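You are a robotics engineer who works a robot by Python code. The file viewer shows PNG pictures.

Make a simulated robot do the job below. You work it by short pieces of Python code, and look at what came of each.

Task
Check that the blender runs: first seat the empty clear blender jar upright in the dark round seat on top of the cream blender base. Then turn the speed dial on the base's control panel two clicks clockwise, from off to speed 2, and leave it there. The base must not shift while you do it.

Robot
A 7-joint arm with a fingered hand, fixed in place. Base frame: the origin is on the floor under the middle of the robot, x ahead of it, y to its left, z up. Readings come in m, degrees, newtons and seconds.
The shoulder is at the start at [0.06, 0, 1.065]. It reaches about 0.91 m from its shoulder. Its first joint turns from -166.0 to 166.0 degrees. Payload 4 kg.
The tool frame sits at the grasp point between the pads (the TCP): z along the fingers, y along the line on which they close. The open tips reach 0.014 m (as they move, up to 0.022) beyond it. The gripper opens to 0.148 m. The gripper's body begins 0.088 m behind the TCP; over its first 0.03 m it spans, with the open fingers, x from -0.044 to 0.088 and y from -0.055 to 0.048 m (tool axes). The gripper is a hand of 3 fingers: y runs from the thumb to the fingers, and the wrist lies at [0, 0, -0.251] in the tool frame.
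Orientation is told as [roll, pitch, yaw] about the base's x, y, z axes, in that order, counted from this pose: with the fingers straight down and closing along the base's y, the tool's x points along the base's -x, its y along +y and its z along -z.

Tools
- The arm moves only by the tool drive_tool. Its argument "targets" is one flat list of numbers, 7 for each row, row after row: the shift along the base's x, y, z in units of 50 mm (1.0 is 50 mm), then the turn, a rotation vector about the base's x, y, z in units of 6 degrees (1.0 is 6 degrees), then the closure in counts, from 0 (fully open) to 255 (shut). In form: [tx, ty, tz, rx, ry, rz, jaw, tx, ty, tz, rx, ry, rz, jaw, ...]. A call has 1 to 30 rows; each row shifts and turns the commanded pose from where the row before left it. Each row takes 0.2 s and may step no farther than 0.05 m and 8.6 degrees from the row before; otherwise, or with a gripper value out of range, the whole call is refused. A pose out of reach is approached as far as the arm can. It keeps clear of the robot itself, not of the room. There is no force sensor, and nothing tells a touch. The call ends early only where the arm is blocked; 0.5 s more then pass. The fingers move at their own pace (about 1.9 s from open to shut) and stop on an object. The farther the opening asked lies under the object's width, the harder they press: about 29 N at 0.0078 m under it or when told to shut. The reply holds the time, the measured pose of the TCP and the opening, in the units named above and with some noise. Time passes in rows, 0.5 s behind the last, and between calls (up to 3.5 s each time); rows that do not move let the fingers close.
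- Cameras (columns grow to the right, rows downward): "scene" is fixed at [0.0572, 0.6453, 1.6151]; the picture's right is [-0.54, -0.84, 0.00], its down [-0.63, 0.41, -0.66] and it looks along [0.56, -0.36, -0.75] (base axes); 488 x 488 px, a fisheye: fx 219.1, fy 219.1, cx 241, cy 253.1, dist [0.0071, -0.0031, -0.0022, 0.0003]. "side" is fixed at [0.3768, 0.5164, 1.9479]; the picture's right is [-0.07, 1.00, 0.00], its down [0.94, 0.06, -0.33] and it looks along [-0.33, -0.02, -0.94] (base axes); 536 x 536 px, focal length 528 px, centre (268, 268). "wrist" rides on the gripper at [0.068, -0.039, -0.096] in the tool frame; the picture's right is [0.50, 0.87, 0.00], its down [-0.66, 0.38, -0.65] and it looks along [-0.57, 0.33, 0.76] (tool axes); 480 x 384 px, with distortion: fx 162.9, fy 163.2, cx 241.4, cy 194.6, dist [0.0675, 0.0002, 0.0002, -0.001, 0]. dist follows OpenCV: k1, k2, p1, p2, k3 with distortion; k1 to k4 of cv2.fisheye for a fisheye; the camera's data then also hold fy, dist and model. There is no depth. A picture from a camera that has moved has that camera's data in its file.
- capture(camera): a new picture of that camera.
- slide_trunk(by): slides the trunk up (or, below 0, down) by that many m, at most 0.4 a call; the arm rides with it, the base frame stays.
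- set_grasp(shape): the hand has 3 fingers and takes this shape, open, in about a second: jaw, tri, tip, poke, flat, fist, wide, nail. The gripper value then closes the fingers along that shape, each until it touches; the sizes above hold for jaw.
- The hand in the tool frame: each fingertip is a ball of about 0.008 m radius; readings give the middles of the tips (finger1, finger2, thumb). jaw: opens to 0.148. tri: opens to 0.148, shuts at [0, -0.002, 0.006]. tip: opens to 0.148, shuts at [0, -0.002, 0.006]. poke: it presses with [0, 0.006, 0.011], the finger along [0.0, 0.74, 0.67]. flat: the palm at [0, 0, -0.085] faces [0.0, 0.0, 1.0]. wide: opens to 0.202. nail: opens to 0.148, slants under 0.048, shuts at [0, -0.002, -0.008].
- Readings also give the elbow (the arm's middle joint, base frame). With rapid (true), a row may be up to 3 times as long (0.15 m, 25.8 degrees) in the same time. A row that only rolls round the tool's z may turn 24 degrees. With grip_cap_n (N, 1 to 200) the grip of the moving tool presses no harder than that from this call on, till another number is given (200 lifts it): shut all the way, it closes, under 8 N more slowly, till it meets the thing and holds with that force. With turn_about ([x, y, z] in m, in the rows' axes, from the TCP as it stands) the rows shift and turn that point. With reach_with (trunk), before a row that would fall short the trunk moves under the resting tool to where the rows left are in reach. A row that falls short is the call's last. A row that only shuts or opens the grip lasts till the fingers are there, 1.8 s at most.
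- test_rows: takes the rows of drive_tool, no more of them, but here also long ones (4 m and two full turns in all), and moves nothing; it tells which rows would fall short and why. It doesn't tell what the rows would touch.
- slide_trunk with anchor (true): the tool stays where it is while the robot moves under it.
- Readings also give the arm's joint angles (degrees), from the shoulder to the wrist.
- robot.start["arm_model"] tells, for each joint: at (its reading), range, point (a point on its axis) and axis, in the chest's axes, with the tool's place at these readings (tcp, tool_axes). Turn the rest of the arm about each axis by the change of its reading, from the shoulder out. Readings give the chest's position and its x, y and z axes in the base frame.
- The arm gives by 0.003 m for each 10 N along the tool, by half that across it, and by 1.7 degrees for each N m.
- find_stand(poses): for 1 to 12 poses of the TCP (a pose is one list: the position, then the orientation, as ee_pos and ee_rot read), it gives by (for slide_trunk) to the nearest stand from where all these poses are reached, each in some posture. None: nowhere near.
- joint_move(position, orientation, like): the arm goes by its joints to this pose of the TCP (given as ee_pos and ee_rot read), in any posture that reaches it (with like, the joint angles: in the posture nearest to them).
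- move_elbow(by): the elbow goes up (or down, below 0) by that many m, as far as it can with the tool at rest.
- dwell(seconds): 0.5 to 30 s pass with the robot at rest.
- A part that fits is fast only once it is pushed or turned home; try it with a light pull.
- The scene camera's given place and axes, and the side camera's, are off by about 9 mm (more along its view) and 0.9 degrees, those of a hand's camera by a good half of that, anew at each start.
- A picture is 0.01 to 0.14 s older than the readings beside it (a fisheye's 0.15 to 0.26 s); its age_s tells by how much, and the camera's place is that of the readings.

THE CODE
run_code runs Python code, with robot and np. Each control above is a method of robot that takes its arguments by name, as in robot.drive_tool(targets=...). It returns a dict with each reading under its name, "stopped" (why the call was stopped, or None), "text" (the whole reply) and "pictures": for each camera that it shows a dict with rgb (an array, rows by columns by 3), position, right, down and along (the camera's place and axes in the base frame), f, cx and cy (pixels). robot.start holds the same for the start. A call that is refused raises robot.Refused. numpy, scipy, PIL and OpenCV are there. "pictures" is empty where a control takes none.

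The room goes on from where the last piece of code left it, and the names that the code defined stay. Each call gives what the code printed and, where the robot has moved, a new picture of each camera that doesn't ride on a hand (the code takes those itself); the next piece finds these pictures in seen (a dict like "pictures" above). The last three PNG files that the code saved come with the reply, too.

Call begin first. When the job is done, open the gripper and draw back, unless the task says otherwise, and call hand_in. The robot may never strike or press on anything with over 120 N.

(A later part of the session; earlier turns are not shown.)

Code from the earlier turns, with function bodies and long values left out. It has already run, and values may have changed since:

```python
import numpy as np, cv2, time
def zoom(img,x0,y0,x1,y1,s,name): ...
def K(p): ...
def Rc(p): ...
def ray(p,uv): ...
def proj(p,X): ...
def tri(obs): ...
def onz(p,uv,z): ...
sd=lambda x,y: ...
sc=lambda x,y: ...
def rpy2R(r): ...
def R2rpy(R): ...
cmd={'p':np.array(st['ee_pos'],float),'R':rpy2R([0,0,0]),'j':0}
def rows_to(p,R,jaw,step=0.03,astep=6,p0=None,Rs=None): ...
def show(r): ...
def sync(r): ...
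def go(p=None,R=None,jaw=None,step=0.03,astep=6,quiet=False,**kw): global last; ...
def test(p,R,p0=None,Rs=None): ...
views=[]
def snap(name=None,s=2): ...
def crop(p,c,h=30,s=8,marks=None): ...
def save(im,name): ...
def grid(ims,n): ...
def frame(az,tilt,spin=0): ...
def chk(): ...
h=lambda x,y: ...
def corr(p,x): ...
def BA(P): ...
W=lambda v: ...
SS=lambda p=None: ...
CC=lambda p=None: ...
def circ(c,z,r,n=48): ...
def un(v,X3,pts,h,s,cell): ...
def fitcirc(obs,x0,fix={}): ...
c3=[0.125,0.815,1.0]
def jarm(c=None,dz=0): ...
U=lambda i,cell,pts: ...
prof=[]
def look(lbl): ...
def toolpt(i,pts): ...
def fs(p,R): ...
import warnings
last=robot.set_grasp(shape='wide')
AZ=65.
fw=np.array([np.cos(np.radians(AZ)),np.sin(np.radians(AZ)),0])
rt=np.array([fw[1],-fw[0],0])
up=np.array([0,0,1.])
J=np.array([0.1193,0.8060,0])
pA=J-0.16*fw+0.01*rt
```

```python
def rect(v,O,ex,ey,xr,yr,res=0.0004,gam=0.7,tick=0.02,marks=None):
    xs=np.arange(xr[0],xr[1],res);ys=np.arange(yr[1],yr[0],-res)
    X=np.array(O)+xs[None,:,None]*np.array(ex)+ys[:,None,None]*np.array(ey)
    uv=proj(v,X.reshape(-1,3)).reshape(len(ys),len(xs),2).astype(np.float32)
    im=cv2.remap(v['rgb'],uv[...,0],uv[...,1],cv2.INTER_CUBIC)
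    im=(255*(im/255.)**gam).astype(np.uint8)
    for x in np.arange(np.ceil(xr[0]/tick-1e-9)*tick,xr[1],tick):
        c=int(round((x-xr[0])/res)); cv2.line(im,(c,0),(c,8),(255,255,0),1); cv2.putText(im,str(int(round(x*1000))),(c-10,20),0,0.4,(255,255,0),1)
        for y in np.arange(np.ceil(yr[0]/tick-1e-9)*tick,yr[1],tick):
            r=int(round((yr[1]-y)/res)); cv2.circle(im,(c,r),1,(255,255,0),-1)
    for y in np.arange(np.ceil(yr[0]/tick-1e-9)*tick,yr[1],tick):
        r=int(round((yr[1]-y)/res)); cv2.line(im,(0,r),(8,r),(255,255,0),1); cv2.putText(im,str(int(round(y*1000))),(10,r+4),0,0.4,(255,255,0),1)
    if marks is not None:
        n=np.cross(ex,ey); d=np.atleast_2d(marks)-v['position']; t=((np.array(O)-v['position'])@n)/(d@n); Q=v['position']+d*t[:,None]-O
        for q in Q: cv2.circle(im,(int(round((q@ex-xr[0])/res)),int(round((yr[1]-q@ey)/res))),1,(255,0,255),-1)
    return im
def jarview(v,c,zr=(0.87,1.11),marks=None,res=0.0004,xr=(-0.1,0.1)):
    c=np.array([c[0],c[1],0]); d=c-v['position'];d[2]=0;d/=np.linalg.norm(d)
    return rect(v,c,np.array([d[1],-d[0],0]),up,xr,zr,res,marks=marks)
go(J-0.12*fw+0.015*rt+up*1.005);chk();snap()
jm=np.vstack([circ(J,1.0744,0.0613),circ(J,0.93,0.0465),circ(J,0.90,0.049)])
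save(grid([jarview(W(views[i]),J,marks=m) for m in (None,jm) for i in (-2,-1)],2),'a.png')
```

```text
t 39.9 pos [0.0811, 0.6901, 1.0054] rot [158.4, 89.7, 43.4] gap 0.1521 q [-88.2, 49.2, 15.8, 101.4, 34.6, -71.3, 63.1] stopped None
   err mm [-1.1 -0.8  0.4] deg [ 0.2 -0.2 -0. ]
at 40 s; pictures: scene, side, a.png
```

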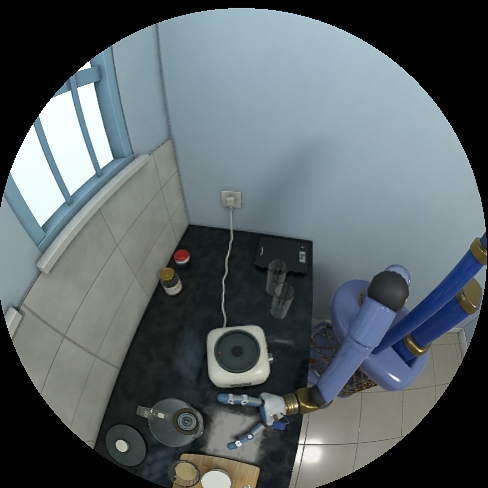

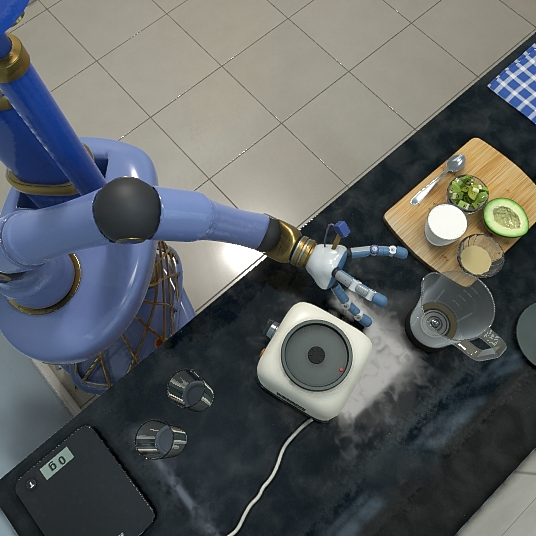

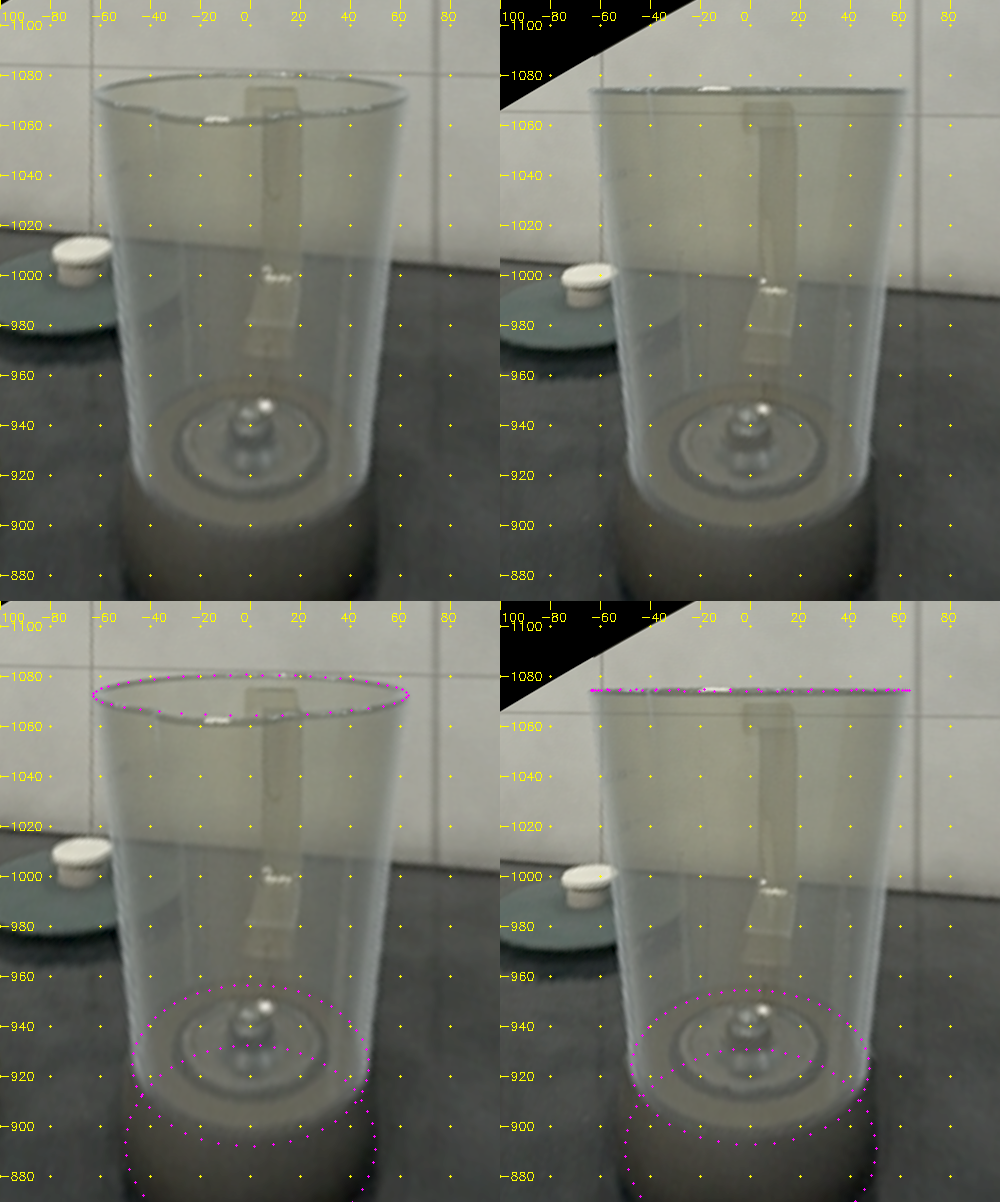

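```python
jm=np.vstack([circ(J,0.93,0.050),circ(J,0.895,0.050)])
save(grid([jarview(W(views[i]),J,(0.82,0.98),marks=m,res=0.00035,xr=(-0.07,0.07)) for m in (None,jm) for i in (-3,-2,-1)],3),'a.png')
# finger model: rho -> chain (radial,z)
RH=np.array([0.0244,0.064,0.0825,0.0851,0.1092])
CH=np.array([[[37.5,-86],[56.7,-39.6],[34.8,-12],[24.4,5.5]],[[38.5,-86],[70.7,-47.7],[66.5,-13.5],[64,6]],[[38.5,-86],[68.5,-45.3],[79.5,-13.7],[82.5,5.5]],[[38.5,-86],[68.7,-46],[81.6,-14.9],[85.1,5]],[[38.5,-86],[78,-54.4],[103.5,-32],[109.2,-13.5]]])/1000
def chain(rho):
    c=np.array([[np.interp(rho,RH,CH[:,i,k]) for k in (0,1)] for i in range(4)])
    return np.vstack([c[i]+(c[i+1]-c[i])*t for i in range(3) for t in np.linspace(0,1,12,endpoint=False)]+[c[3]])
DIRS=np.array([[0.866,0.5],[-0.866,0.5],[0,-1]])
def fpts(p,R,k,rho):
    c=chain(rho); return p+np.c_[c[:,:1]*DIRS[k],c[:,1]]@R.T
prof2=np.array([[0.0,0.895],[0.050,0.895],[0.050,0.93],[0.0465,0.934],[0.0615,1.0745],[0,1.0745]])
def sdist(X,c=None):
    c=J if c is None else c
    q=np.c_[np.linalg.norm(X[:,:2]-c[:2],axis=1),X[:,2]]
    best=np.full(len(q),9.);nn=np.zeros((len(q),2))
    for a,b in zip(prof2[:-1],prof2[1:]):
        t=np.clip((q-a)@(b-a)/((b-a)@(b-a)),0,1); e=q-(a+t[:,None]*(b-a)); d=np.linalg.norm(e,axis=1); m=d<best; best[m]=d[m]; nn[m]=e[m]/d[m,None]
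    inside=np.array([cv2.pointPolygonTest((prof2*1000).astype(np.float32),(float(a*1000),float(b*1000)),False)>0 for a,b in q])
    best[inside]*=-1
    rad=(X[:,:2]-c[:2])/q[:,:1]
    return best,np.c_[rad*nn[:,:1],nn[:,1]]
def contact(p,R,k,rf=0.008):
    for rho in np.arange(0.109,0.024,-0.0005):
        X=fpts(p,R,k,rho); d,n=sdist(X); i=d.argmin()
        if d[i]<rf: return rho,i,X[i]-n[i]*rf,n[i]
    return None
for spin in (0,-4):
  for depth in (-0.006,0.0,0.008):
    for off in (0.019,0.022):
        p=J+depth*fw+off*rt+up*0.992;R=frame(AZ,90,spin)
        print(spin,depth,off,[(round(c[0],4),int(c[1]),round(c[2][2],3),round(c[3]@fw,2)) for c in [contact(p,R,k) for k in range(3)]])
```

```text
0 -0.006 0.019 [(np.float64(0.098), 35, np.float64(1.074), np.float64(-0.17)), (np.float64(0.078), 35, np.float64(0.925), np.float64(-0.03)), (np.float64(0.08), 32, np.float64(0.993), np.float64(-0.11))]
0 -0.006 0.022 [(np.float64(0.0935), 36, np.float64(1.074), np.float64(-0.11)), (np.float64(0.0715), 36, np.float64(0.93), np.float64(-0.0)), (np.float64(0.083), 30, np.float64(0.993), np.float64(-0.17))]
0 0.0 0.019 [(np.float64(0.0995), 32, np.float64(1.074), np.float64(-0.17)), (np.float64(0.0785), 31, np.float64(0.925), np.float64(-0.04)), (np.float64(0.081), 28, np.float64(0.993), np.float64(-0.12))]
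0 0.0 0.022 [(np.float64(0.095), 34, np.float64(1.074), np.float64(-0.08)), (np.float64(0.0715), 33, np.float64(0.93), np.float64(0.02)), (np.float64(0.085), 21, np.float64(0.993), np.float64(-0.37))]
0 0.008 0.019 [(np.float64(0.1015), 22, np.float64(1.073), np.float64(-0.33)), (np.float64(0.0795), 26, np.float64(0.925), np.float64(-0.04)), (np.float64(0.085), 18, np.float64(0.993), np.float64(-0.37))]
0 0.008 0.022 [(np.float64(0.0965), 29, np.float64(1.074), np.float64(-0.1)), (np.float64(0.0715), 28, np.float64(0.93), np.float64(0.02)), (np.float64(0.0885), 17, np.float64(0.993), np.float64(-0.44))]
-4 -0.006 0.019 [(np.float64(0.101), 29, np.float64(1.074), np.float64(-0.24)), (np.float64(0.064), 36, np.float64(0.94), np.float64(0.0)), (np.float64(0.0795), 32, np.float64(0.987), np.float64(-0.11))]
-4 -0.006 0.022 [(np.float64(0.099), 31, np.float64(1.074), np.float64(-0.23)), (np.float64(0.0595), 36, np.float64(0.944), np.float64(-0.0)), (np.float64(0.0825), 31, np.float64(0.987), np.float64(-0.14))]
-4 0.0 0.019 [(np.float64(0.1045), 21, np.float64(1.074), np.float64(-0.49)), (np.float64(0.0635), 35, np.float64(0.94), np.float64(0.08)), (np.float64(0.0805), 28, np.float64(0.987), np.float64(-0.12))]
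-4 0.0 0.022 [(np.float64(0.1005), 28, np.float64(1.074), np.float64(-0.22)), (np.float64(0.059), 36, np.float64(0.944), np.float64(0.11)), (np.float64(0.0845), 21, np.float64(0.987), np.float64(-0.37))]
-4 0.008 0.019 [(np.float64(0.109), 19, np.float64(1.074), np.float64(-0.48)), (np.float64(0.0625), 31, np.float64(0.94), np.float64(0.11)), (np.float64(0.0845), 18, np.float64(0.988), np.float64(-0.37))]
-4 0.008 0.022 [(np.float64(0.106), 20, np.float64(1.074), np.float64(-0.43)), (np.float64(0.0575), 32, np.float64(0.944), np.float64(0.14)), (np.float64(0.088), 17, np.float64(0.988), np.float64(-0.44))]
at 40 s; pictures: a.png
```

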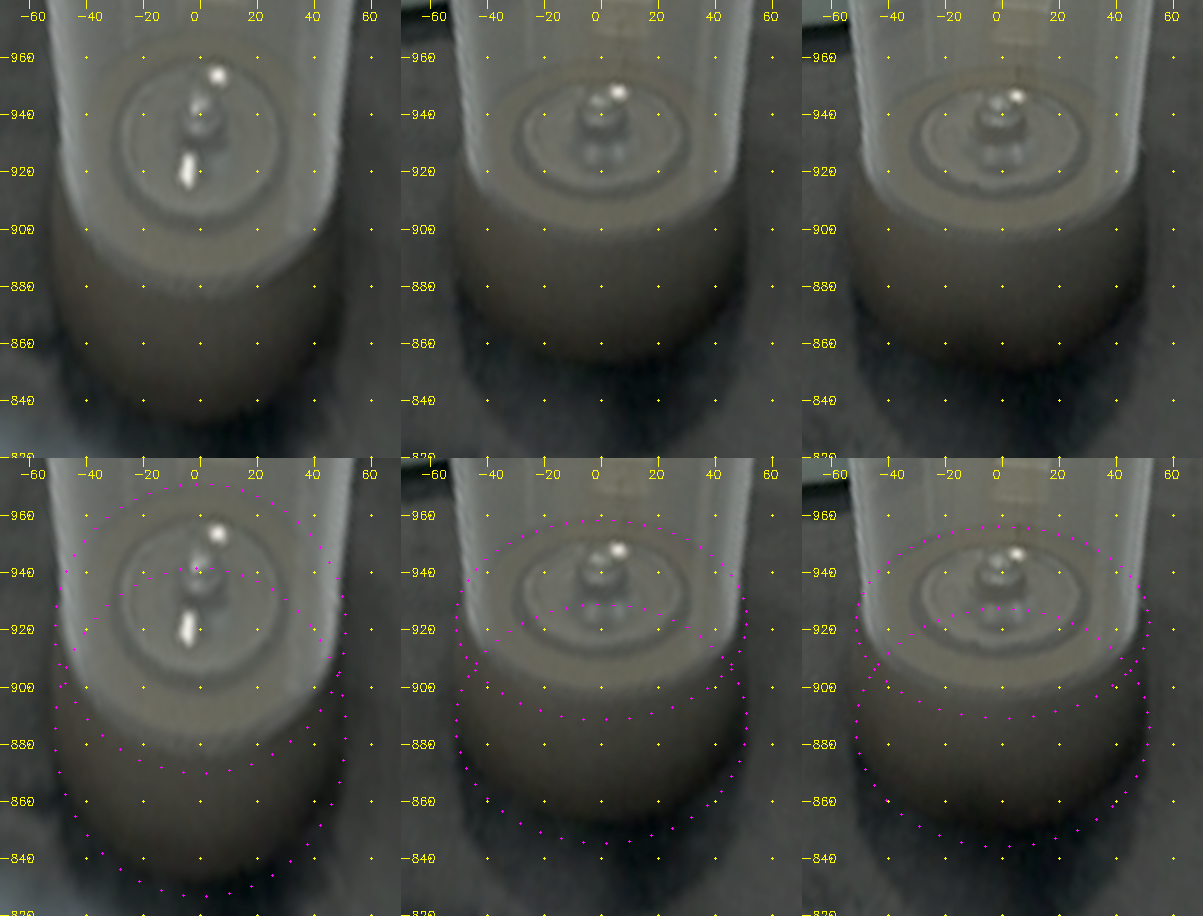

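```python
prof2=np.array([[0.0,0.90],[0.050,0.90],[0.050,0.933],[0.0465,0.935],[0.0615,1.0745],[0,1.0745]])
sp=onz(SS(),un(SS(),c3,[(760,200),(762,130),(775,90),(810,70),(860,73),(768,260)],60,5,(1,0)),1.0745)-J
print(np.c_[np.degrees(np.arctan2(sp[:,1],sp[:,0]))%360,np.linalg.norm(sp[:,:2],axis=1)])
ph=np.arange(0,360,2.); rr=0.0615+0.015*np.clip(1-np.abs(ph-228)/30,0,1)**0.8
RIM=np.vstack([np.c_[J[0]+(rr-d)*np.cos(np.radians(ph)),J[1]+(rr-d)*np.sin(np.radians(ph)),np.full(len(ph),1.0745-2*d)] for d in (0,0.003,0.006)])
AZ=60.
fw=np.array([np.cos(np.radians(AZ)),np.sin(np.radians(AZ)),0]); rt=np.array([fw[1],-fw[0],0])
for th in (58,60,62):
  for back in (0.023,0.026,0.029):
    p=J-back*fw+up*1.018;R=frame(AZ,th,-90)
    print(th,back,[(float(round(c[0],4)),int(c[1]),float(round(c[2][2],3)),float(round(c[3]@fw,2))) for c in [contact(p,R,k) for k in range(3)]],
      'prox-rim',[[float(round(np.linalg.norm(fpts(p,R,k,rho)[:14,None]-RIM[None],axis=2).min(),4)) for k in (0,1)] for rho in (0.09,0.077)])
RG=frame(AZ,60,-90);pG=J-0.026*fw+up*1.018
p1=pG-0.11*fw+up*0.06
test(p1+up*0.0,frame(AZ,90,0)); test(p1,RG); test(pG,RG)
```

```text
[[261.8263   0.0611]
 [239.9829   0.068 ]
 [227.7534   0.0728]
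 [216.0453   0.0705]
 [203.0683   0.0618]
 [282.0573   0.0598]]
58 0.023 [(0.078, 27, 1.056, -0.15), (0.078, 27, 1.056, -0.15), (0.0725, 36, 0.954, -0.99)] prox-rim [[0.0139, 0.0139], [0.0123, 0.0123]]
58 0.026 [(0.0775, 30, 1.054, -0.13), (0.0775, 30, 1.054, -0.13), (0.0675, 36, 0.958, -0.99)] prox-rim [[0.0156, 0.0156], [0.0139, 0.0139]]
58 0.029 [(0.077, 32, 1.052, -0.14), (0.077, 32, 1.052, -0.14), (0.063, 36, 0.962, -0.99)] prox-rim [[0.0172, 0.0174], [0.0157, 0.0157]]
60 0.023 [(0.078, 28, 1.056, -0.15), (0.078, 28, 1.056, -0.15), (0.076, 36, 0.95, -0.99)] prox-rim [[0.0149, 0.0151], [0.0135, 0.0135]]
60 0.026 [(0.0775, 31, 1.053, -0.13), (0.0775, 31, 1.053, -0.13), (0.071, 36, 0.954, -0.99)] prox-rim [[0.0166, 0.0169], [0.0152, 0.0152]]
60 0.029 [(0.0765, 34, 1.051, -0.12), (0.0765, 34, 1.051, -0.12), (0.066, 36, 0.959, -0.99)] prox-rim [[0.0183, 0.0187], [0.017, 0.017]]
62 0.023 [(0.0775, 30, 1.055, -0.13), (0.0775, 30, 1.055, -0.13), (0.0795, 36, 0.946, -0.99)] prox-rim [[0.0161, 0.0164], [0.0148, 0.0148]]
62 0.026 [(0.077, 32, 1.053, -0.13), (0.077, 32, 1.053, -0.13), (0.0745, 36, 0.95, -0.99)] prox-rim [[0.0178, 0.0181], [0.0165, 0.0165]]
62 0.029 [(0.0765, 35, 1.051, -0.11), (0.0765, 35, 1.051, -0.11), (0.0695, 36, 0.955, -0.99)] prox-rim [[0.0194, 0.02], [0.0183, 0.0183]]
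every row is in reach
fingertips at the last pose, as now bent (base frame): [[0.089, 0.672, 1.151], [0.089, 0.671, 1.004], [-0.022, 0.735, 1.078]]
every row is in reach
fingertips at the last pose, as now bent (base frame): [[-0.001, 0.748, 1.111], [0.127, 0.674, 1.112], [0.03, 0.655, 1.002]]
every row is in reach
fingertips at the last pose, as now bent (base frame): [[0.054, 0.842, 1.052], [0.182, 0.769, 1.053], [0.085, 0.75, 0.942]]
at 40 s; pictures: scene, side
```

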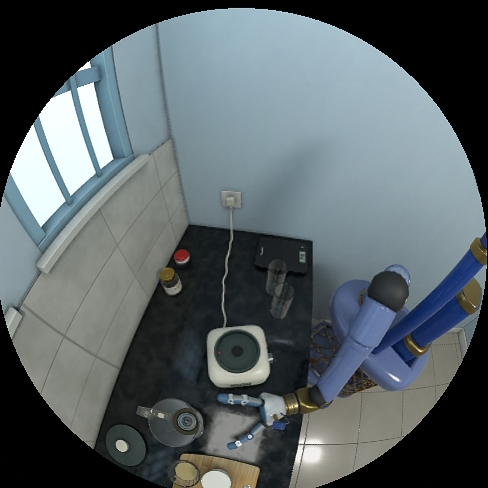

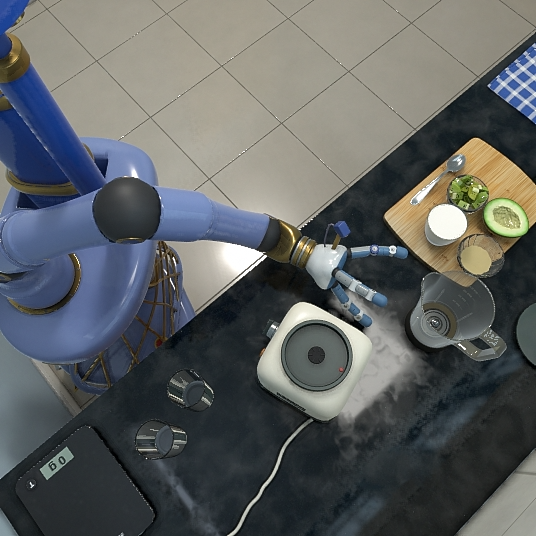

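```python
def goc(p=None,R=None,**kw):
    # move, then take the measured pose as the new reference (keeps the error from piling up)
    r=go(p,R,**kw); chk()
    return r
def fix(n=1):
    for i in range(n):
        pt,Rt=cmd['p'].copy(),cmd['R'].copy(); sync(last); go(pt,Rt,quiet=True); chk()
def tips(r=None):
    r=last if r is None else r; t=np.array(r['fingertips']); print('   rho',np.round(np.linalg.norm(t[:,:2],axis=1)*1000,1),'z',t[:,2]*1000,'gap',r['finger_gap'])
RG=frame(AZ,61,-90);pG=J-0.0255*fw+up*1.018
go(cmd['p']+up*0.155-0.02*fw)
go(pG-0.11*fw+up*0.14,RG,jaw=45,astep=8);chk()
go(pG-0.09*fw+up*0.03,step=0.02);chk()
go(pG-0.07*fw,step=0.015);chk();fix();tips()
v=W(snap('a.png'))
jm=np.vstack([circ(J,1.0745,0.0615),circ(J,0.933,0.050),circ(J,0.90,0.050)])
save(jarview(v,J,(0.84,1.1),marks=jm,res=0.0003),'b.png')
```

```text
t 41.6 pos [0.0687, 0.6749, 1.1611] rot [144.3, 89.7, 29.6] gap 0.1521 q [-87.5, 29.1, 18.6, 103.3, 46.3, -58.5, 49.6] stopped None
t 44.4 pos [0.051, 0.6902, 1.1566] rot [60.7, 0.1, -29.8] gap 0.1642 q [-93.0, 29.5, 15.4, 78.7, 106.6, -45.8, -94.1] stopped None
   err mm [-0.5  1.5 -1.4] deg [-0.2  0.2  0.2]
t 46.1 pos [0.0599, 0.706, 1.0464] rot [60.7, 0.1, -29.8] gap 0.1642 q [-94.5, 38.0, 11.0, 84.3, 91.5, -40.4, -74.5] stopped None
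   err mm [-1.6  0.  -1.6] deg [-0.2  0.2  0.2]
t 47.0 pos [0.0711, 0.7245, 1.016] rot [60.7, 0.1, -29.8] gap 0.1642 q [-93.9, 42.8, 10.0, 81.3, 88.5, -38.8, -71.8] stopped None
   err mm [-0.5  1.2 -2. ] deg [-0.2  0.2  0.2]
   err mm [-0.6  0.1  0.8] deg [ 0.2 -0.1  0.2]
   rho [90.9 91.  92.1] z [0.  1.2 0.3] gap 0.1642
at 48 s; pictures: scene, side, a.png, b.png
```

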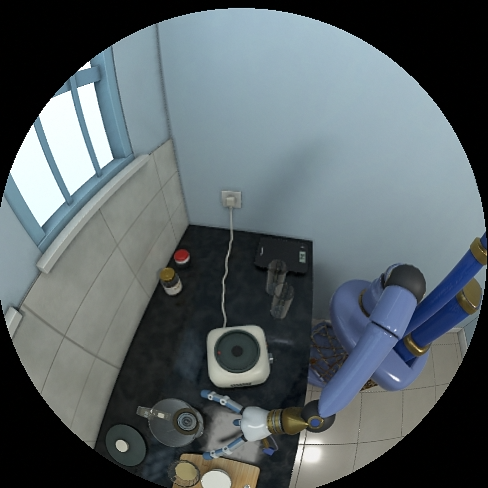

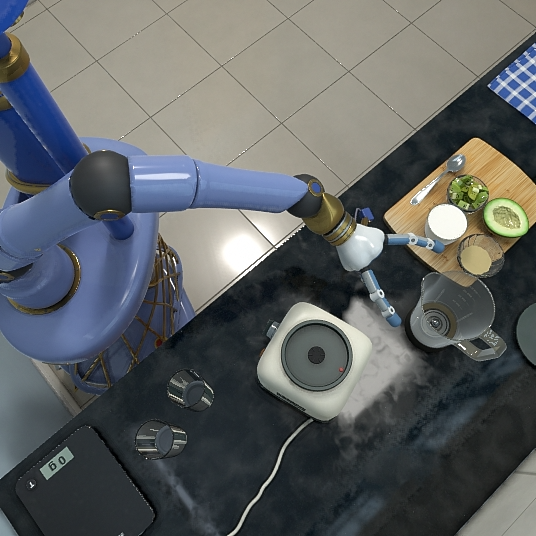

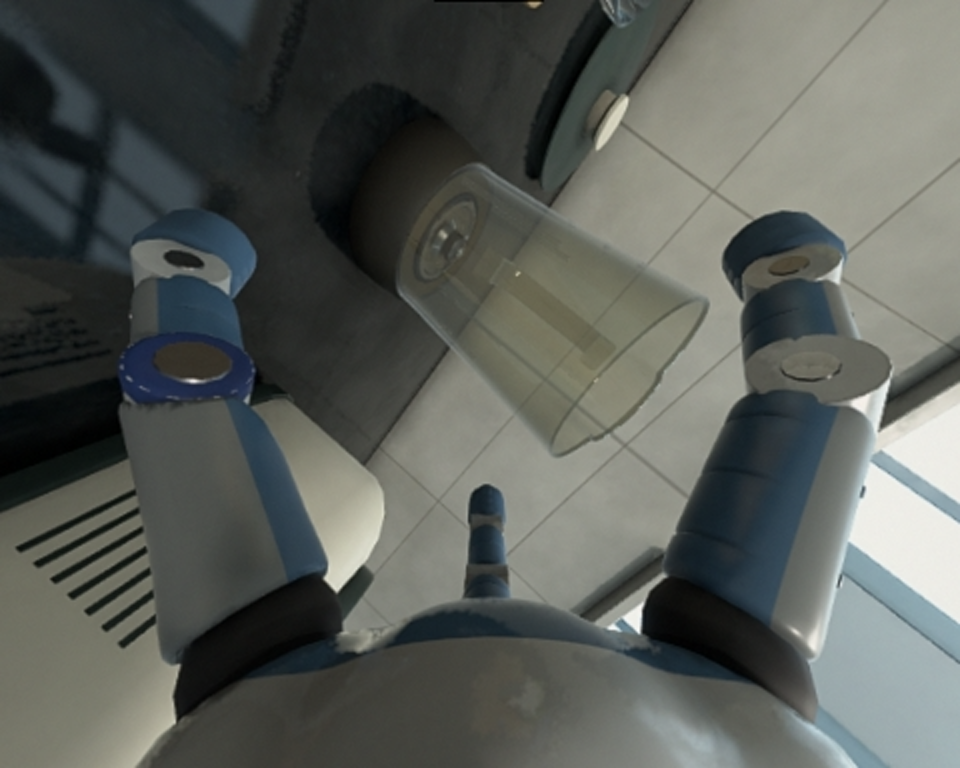

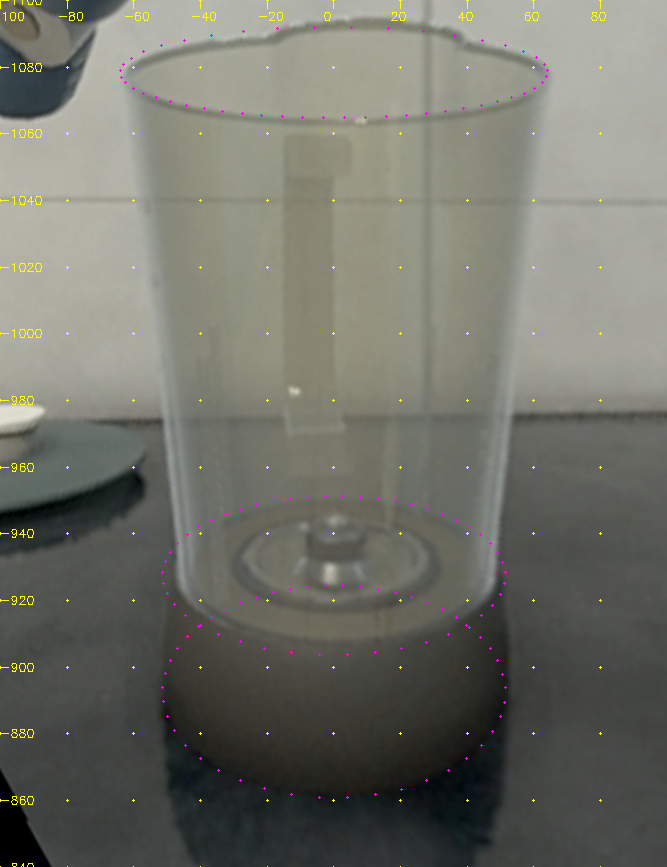

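```python
go(pG-0.025*fw,step=0.01);chk()
go(pG,step=0.006);chk();tips()
v=W(snap('a.png'))
save(jarview(v,J,(0.84,1.12),marks=jm,res=0.0003),'b.png')
s=SS(robot.capture(camera='side')['pictures']['side']);c=CC(robot.capture(camera='scene')['pictures']['scene'])
save(np.hstack([crop(s,proj(s,c3),75,4,proj(s,jm)),crop(c,proj(c,c3),50,6,proj(c,jm))]),'c.png')
```

```text
t 49.1 pos [0.0943, 0.7618, 1.0179] rot [61.1, 0.1, -29.9] gap 0.1642 q [-92.0, 48.6, 9.7, 70.3, 93.3, -37.0, -80.5] stopped None
   err mm [ 0.3 -0.5 -0.1] deg [0.1 0.  0.1]
t 50.5 pos [0.105, 0.7827, 1.019] rot [61.1, 0.1, -29.9] gap 0.1642 q [-90.4, 52.5, 11.3, 63.0, 96.1, -37.0, -86.7] stopped None
   err mm [-1.6 -1.2  1. ] deg [0.1 0.  0.1]
   rho [90.9 91.  92.1] z [0.  1.2 0.3] gap 0.1642
at 50 s; pictures: scene, side, a.png, b.png, c.png
```

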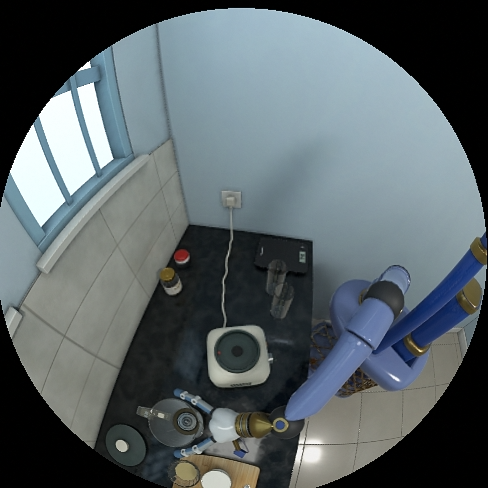

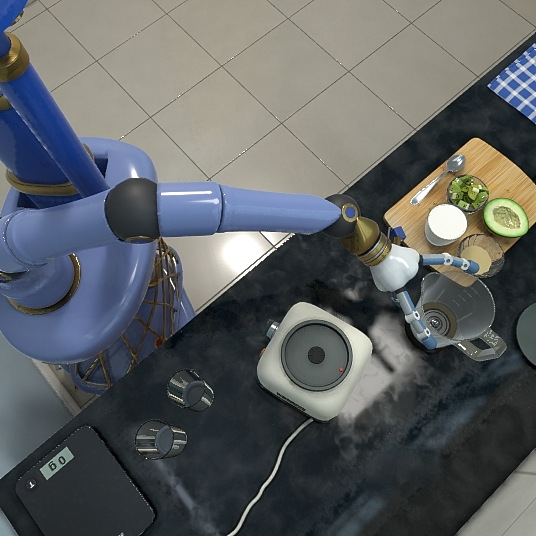

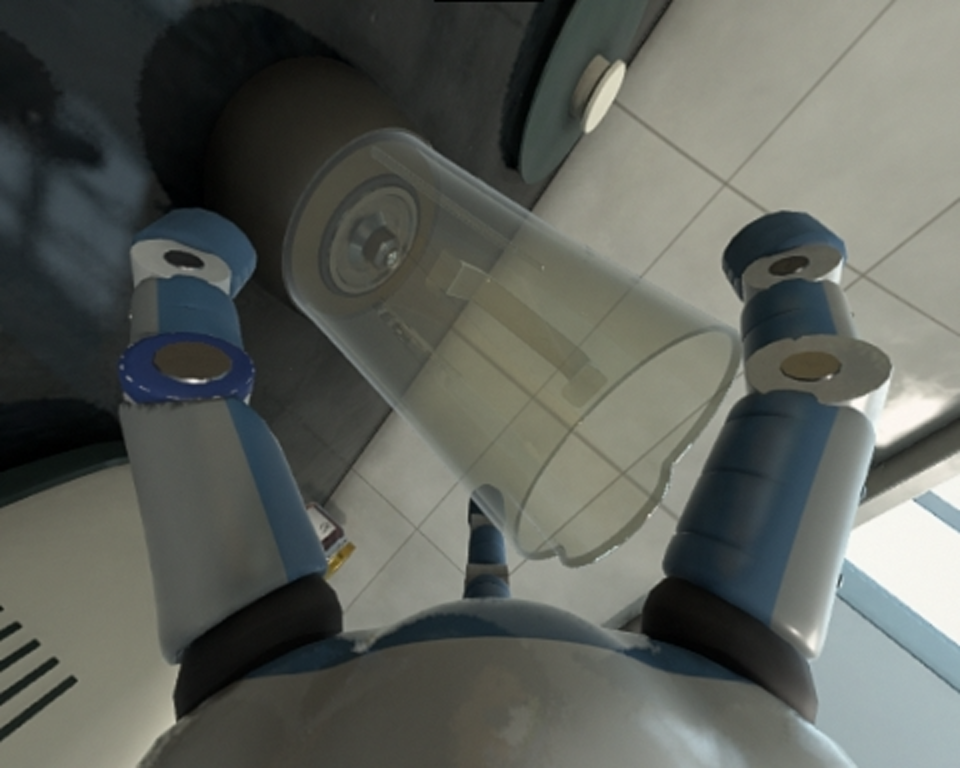

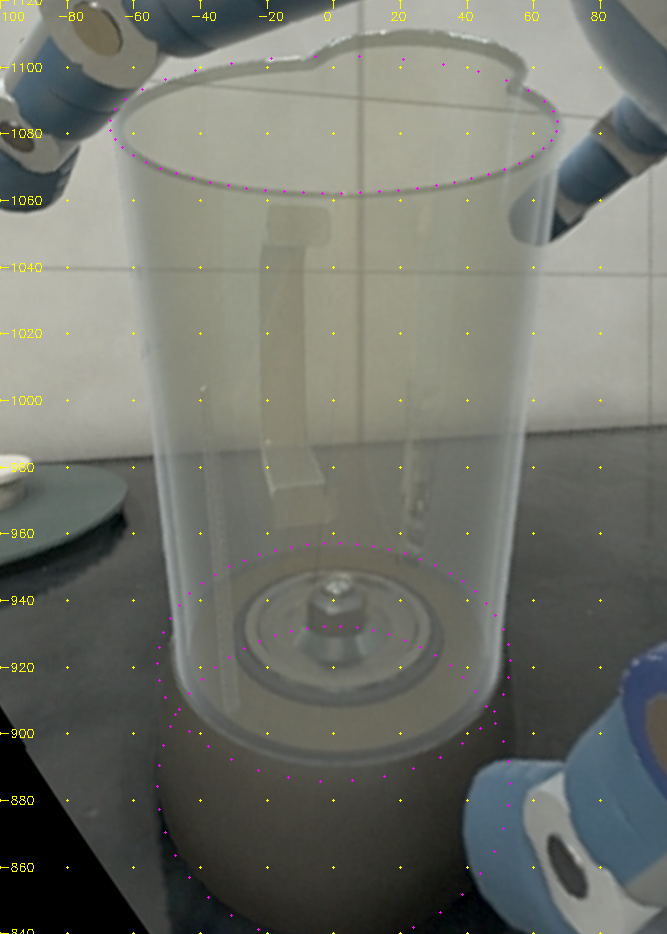

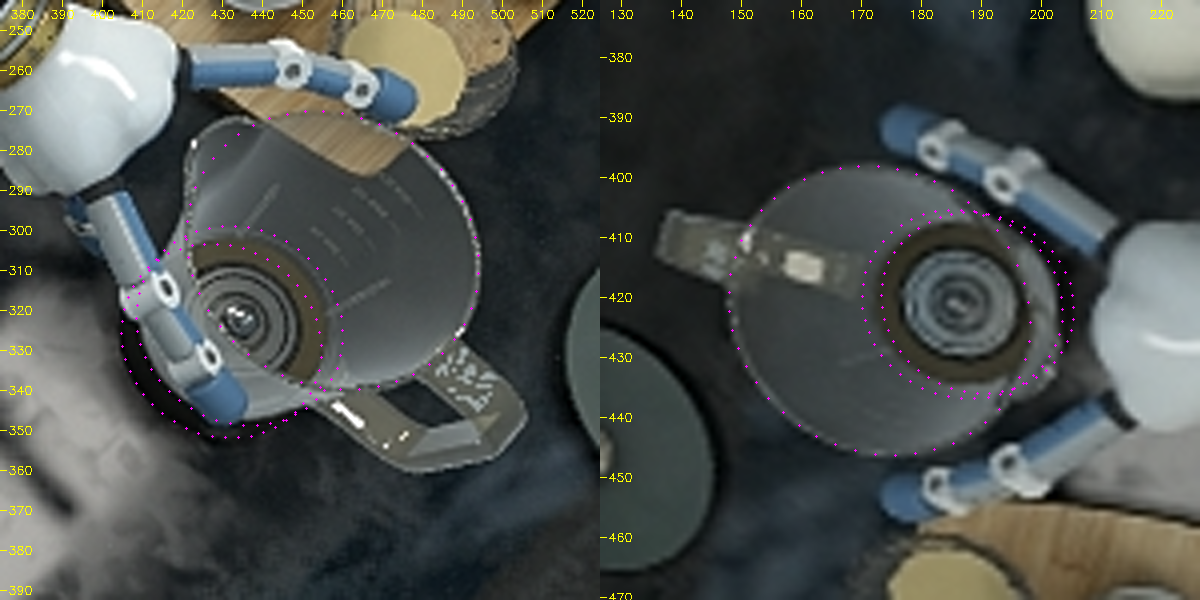

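```python
fix()
ims=[]
for j in (70,78,84):
    go(jaw=j,quiet=True);last=robot.dwell(seconds=0.5);chk();tips()
    v=W(snap());ims.append(jarview(v,J,(0.84,1.12),marks=jm,res=0.0004,xr=(-0.1,0.1)))
save(grid(ims,3),'b.png')
def ext(c3,marks,name='c.png'):
    s=SS(robot.capture(camera='side')['pictures']['side']);c=CC(robot.capture(camera='scene')['pictures']['scene'])
    save(np.hstack([crop(s,proj(s,c3),75,4,proj(s,marks)),crop(c,proj(c,c3),50,6,proj(c,marks))]),name); return s,c
ext(c3,jm)
```

```text
err mm [ 0.3  0.9 -0.9] deg [0.1 0.  0.1]
   err mm [-0.1  0.8 -0.8] deg [0.1 0.  0.1]
   rho [82.2 81.7 80.7] z [6.2 6.5 5.9] gap 0.1459
   err mm [ 0.9 -0.2  0.7] deg [-0.1  0.2  0. ]
   rho [75.6 75.7 74.4] z [8.1 6.5 7.1] gap 0.1387
   err mm [ 0.9 -0.3  0.9] deg [-0.2  0.2  0. ]
   rho [73.5 74.6 71.6] z [8.1 8.2 7.8] gap 0.1373
at 55 s; pictures: scene, side, b.png, c.png
```

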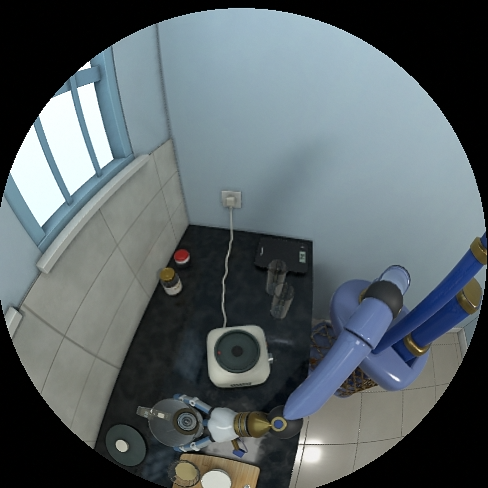

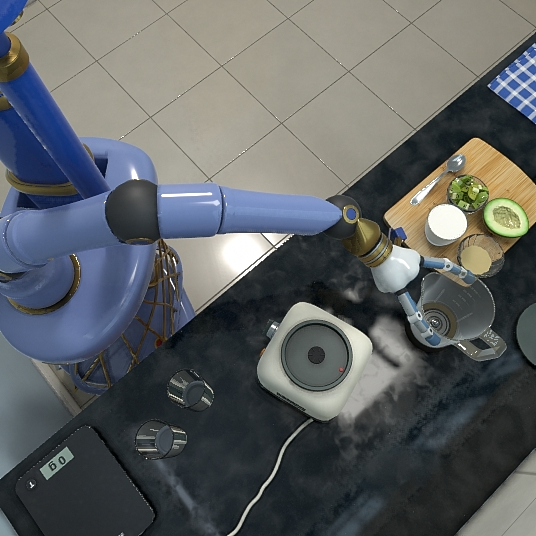

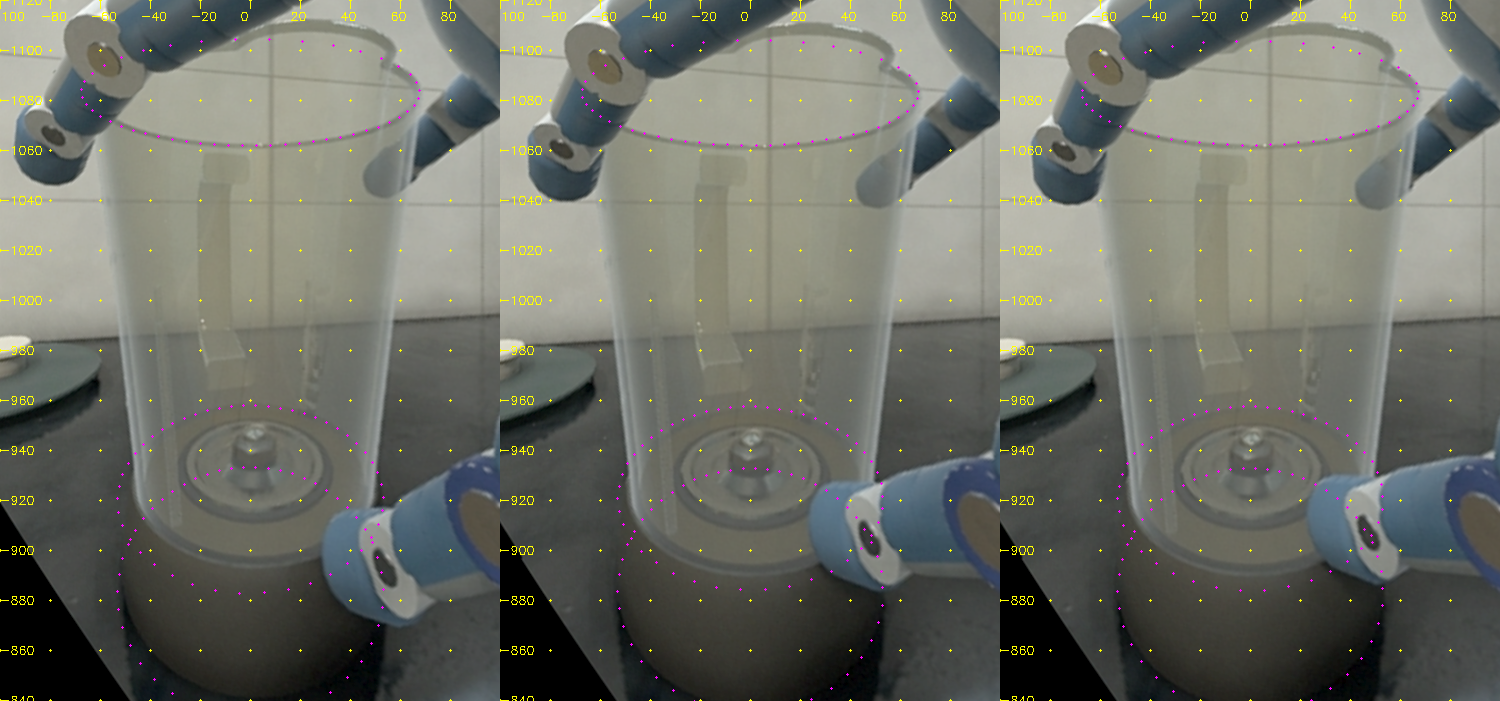

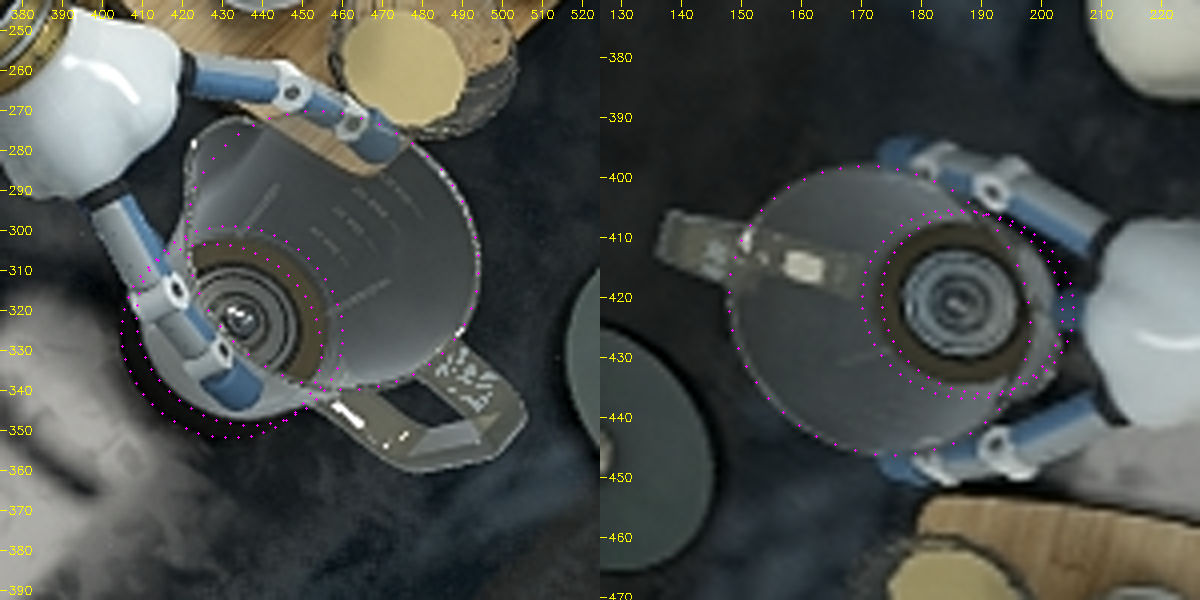

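```python
ims=[]
go(jaw=89,quiet=True);last=robot.dwell(seconds=0.5);chk();tips()
v=W(snap());ims.append(jarview(v,J,(0.84,1.12),marks=jm,res=0.0004,xr=(-0.1,0.1)))
go(pG+up*0.008,step=0.003);chk();tips()
v=W(snap());ims.append(jarview(v,J,(0.84,1.12),marks=jm+up*0.008,res=0.0004,xr=(-0.1,0.1)))
last=robot.dwell(seconds=2);chk();tips()
v=W(snap());ims.append(jarview(v,J,(0.84,1.12),marks=jm+up*0.008,res=0.0004,xr=(-0.1,0.1)))
save(grid(ims,3),'b.png')
ext(c3,jm+up*0.008);
```

```text
err mm [-0.3 -1.1  1.4] deg [-0.7  0.4  0.3]
   rho [72.4 73.6 68.5] z [8.4 8.1 8.7] gap 0.1354
t 57.6 pos [0.1064, 0.7849, 1.0246] rot [60.8, 0.0, -29.9] gap 0.1349 q [-89.7, 52.4, 12.4, 61.9, 97.6, -37.4, -89.1] stopped None
   err mm [-0.2  1.  -1.4] deg [-0.2  0.1  0.1]
   rho [72.4 72.5 67.2] z [7.4 8.1 9.2] gap 0.1349
   err mm [ 0.1 -0.   0.9] deg [-0.1  0.   0.1]
   rho [73.1 72.  67.2] z [7.7 8.6 9.2] gap 0.136
at 60 s; pictures: scene, side, b.png, c.png
```

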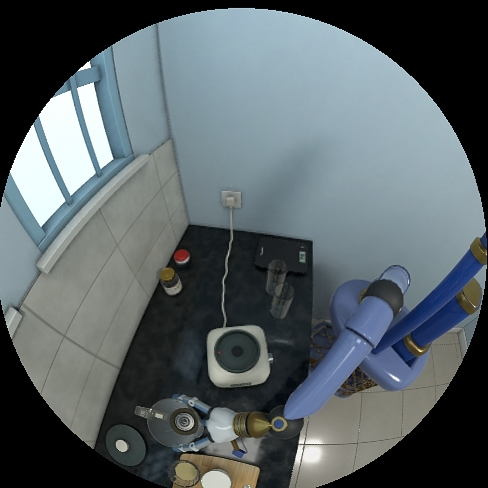

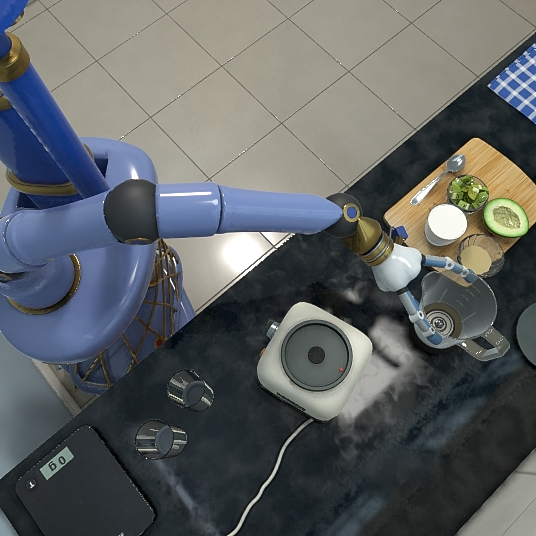

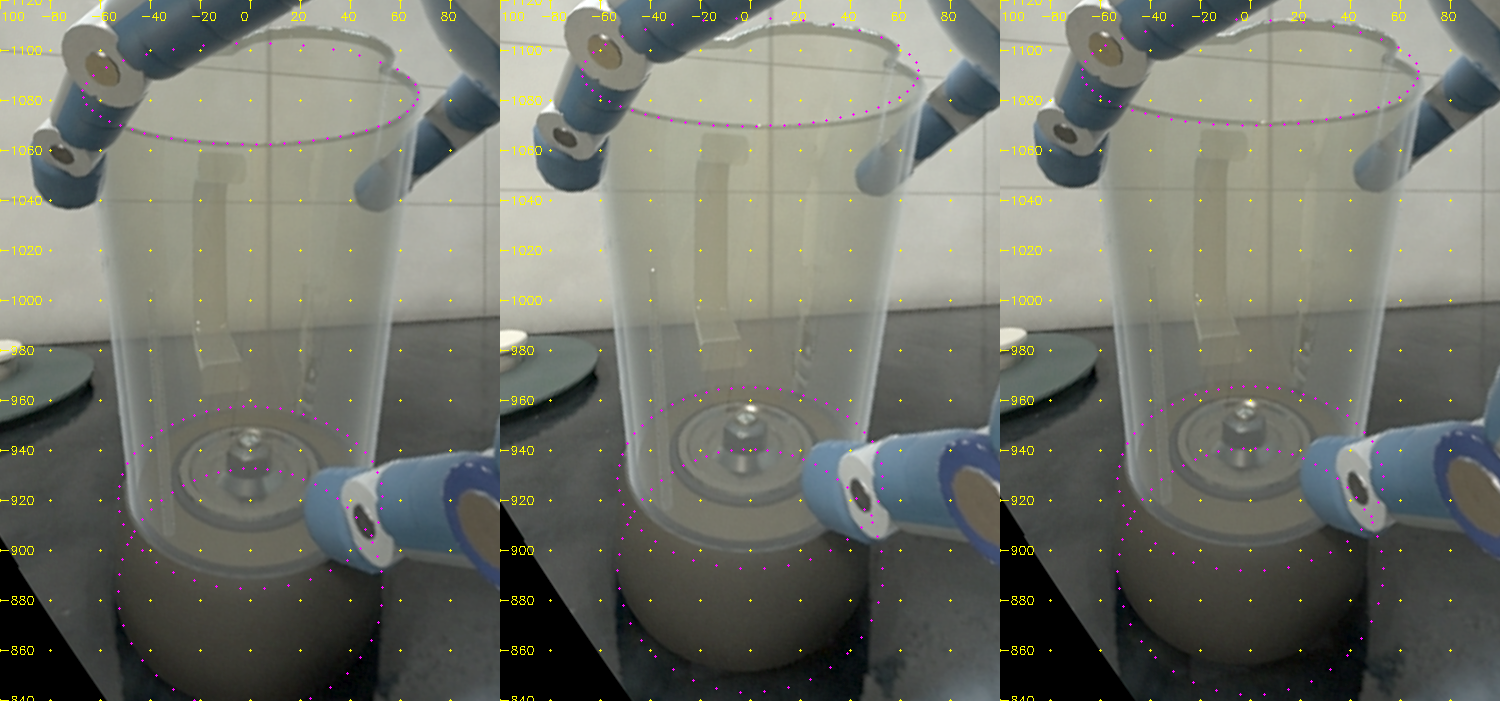

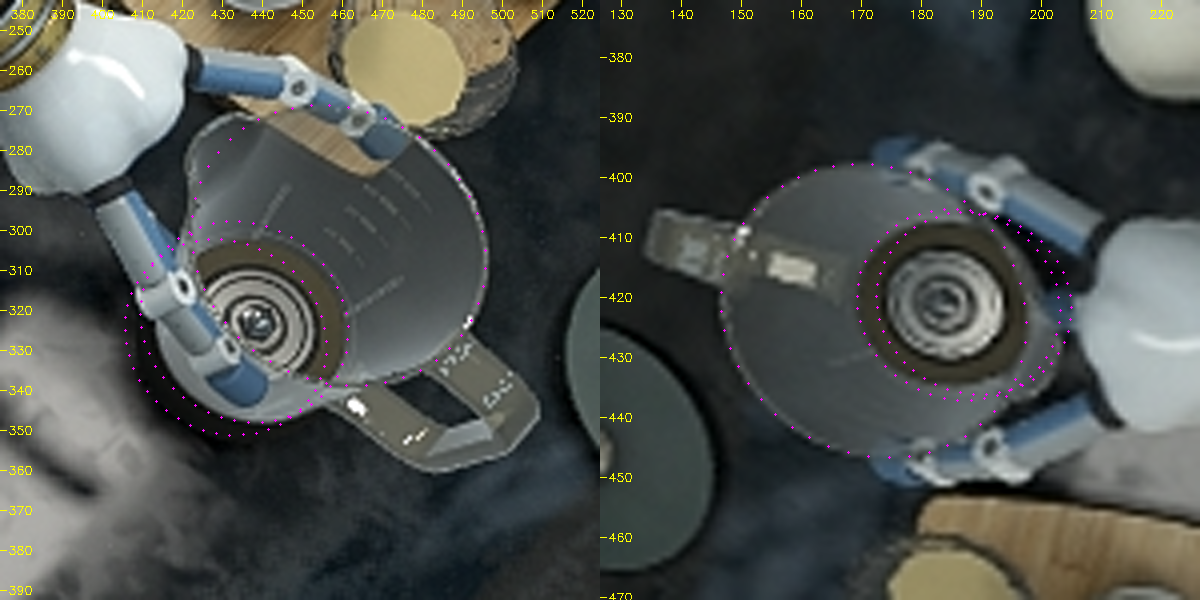

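```python
go(pG+up*0.035,step=0.007);chk();tips()
last=robot.dwell(seconds=3);chk();tips()
vh=W(snap());sh,ch=ext(c3,jm+up*0.035)
vpre=W(views[-8]); print(vpre['last']['finger_gap'])
def gam(im,g=0.6): return (255*(im/255.)**g).astype(np.uint8)
def cropg(p,c,h,s,marks=None,g=0.6):
    q=dict(p);q['rgb']=gam(p['rgb'],g);return crop(q,c,h,s,marks)
save(np.vstack([np.hstack([cropg(v,(170,110),70,5),cropg(v,(310,220),70,5)]) for v in (vpre,vh)]),'a.png')
```

```text
t 61.0 pos [0.1082, 0.7867, 1.0536] rot [60.9, 0.0, -29.9] gap 0.1359 q [-88.6, 51.0, 14.8, 59.7, 100.6, -39.3, -94.7] stopped None
   err mm [1.6 2.8 0.6] deg [-0.1  0.   0.1]
   rho [73.1 72.4 68.2] z [7.7 7.9 8.3] gap 0.1359
   err mm [1.4 2.8 0.3] deg [-0.1  0.   0.1]
   rho [71.9 71.1 67. ] z [8.1 7.7 9.5] gap 0.1353
0.1642
at 64 s; pictures: scene, side, c.png, a.png
```

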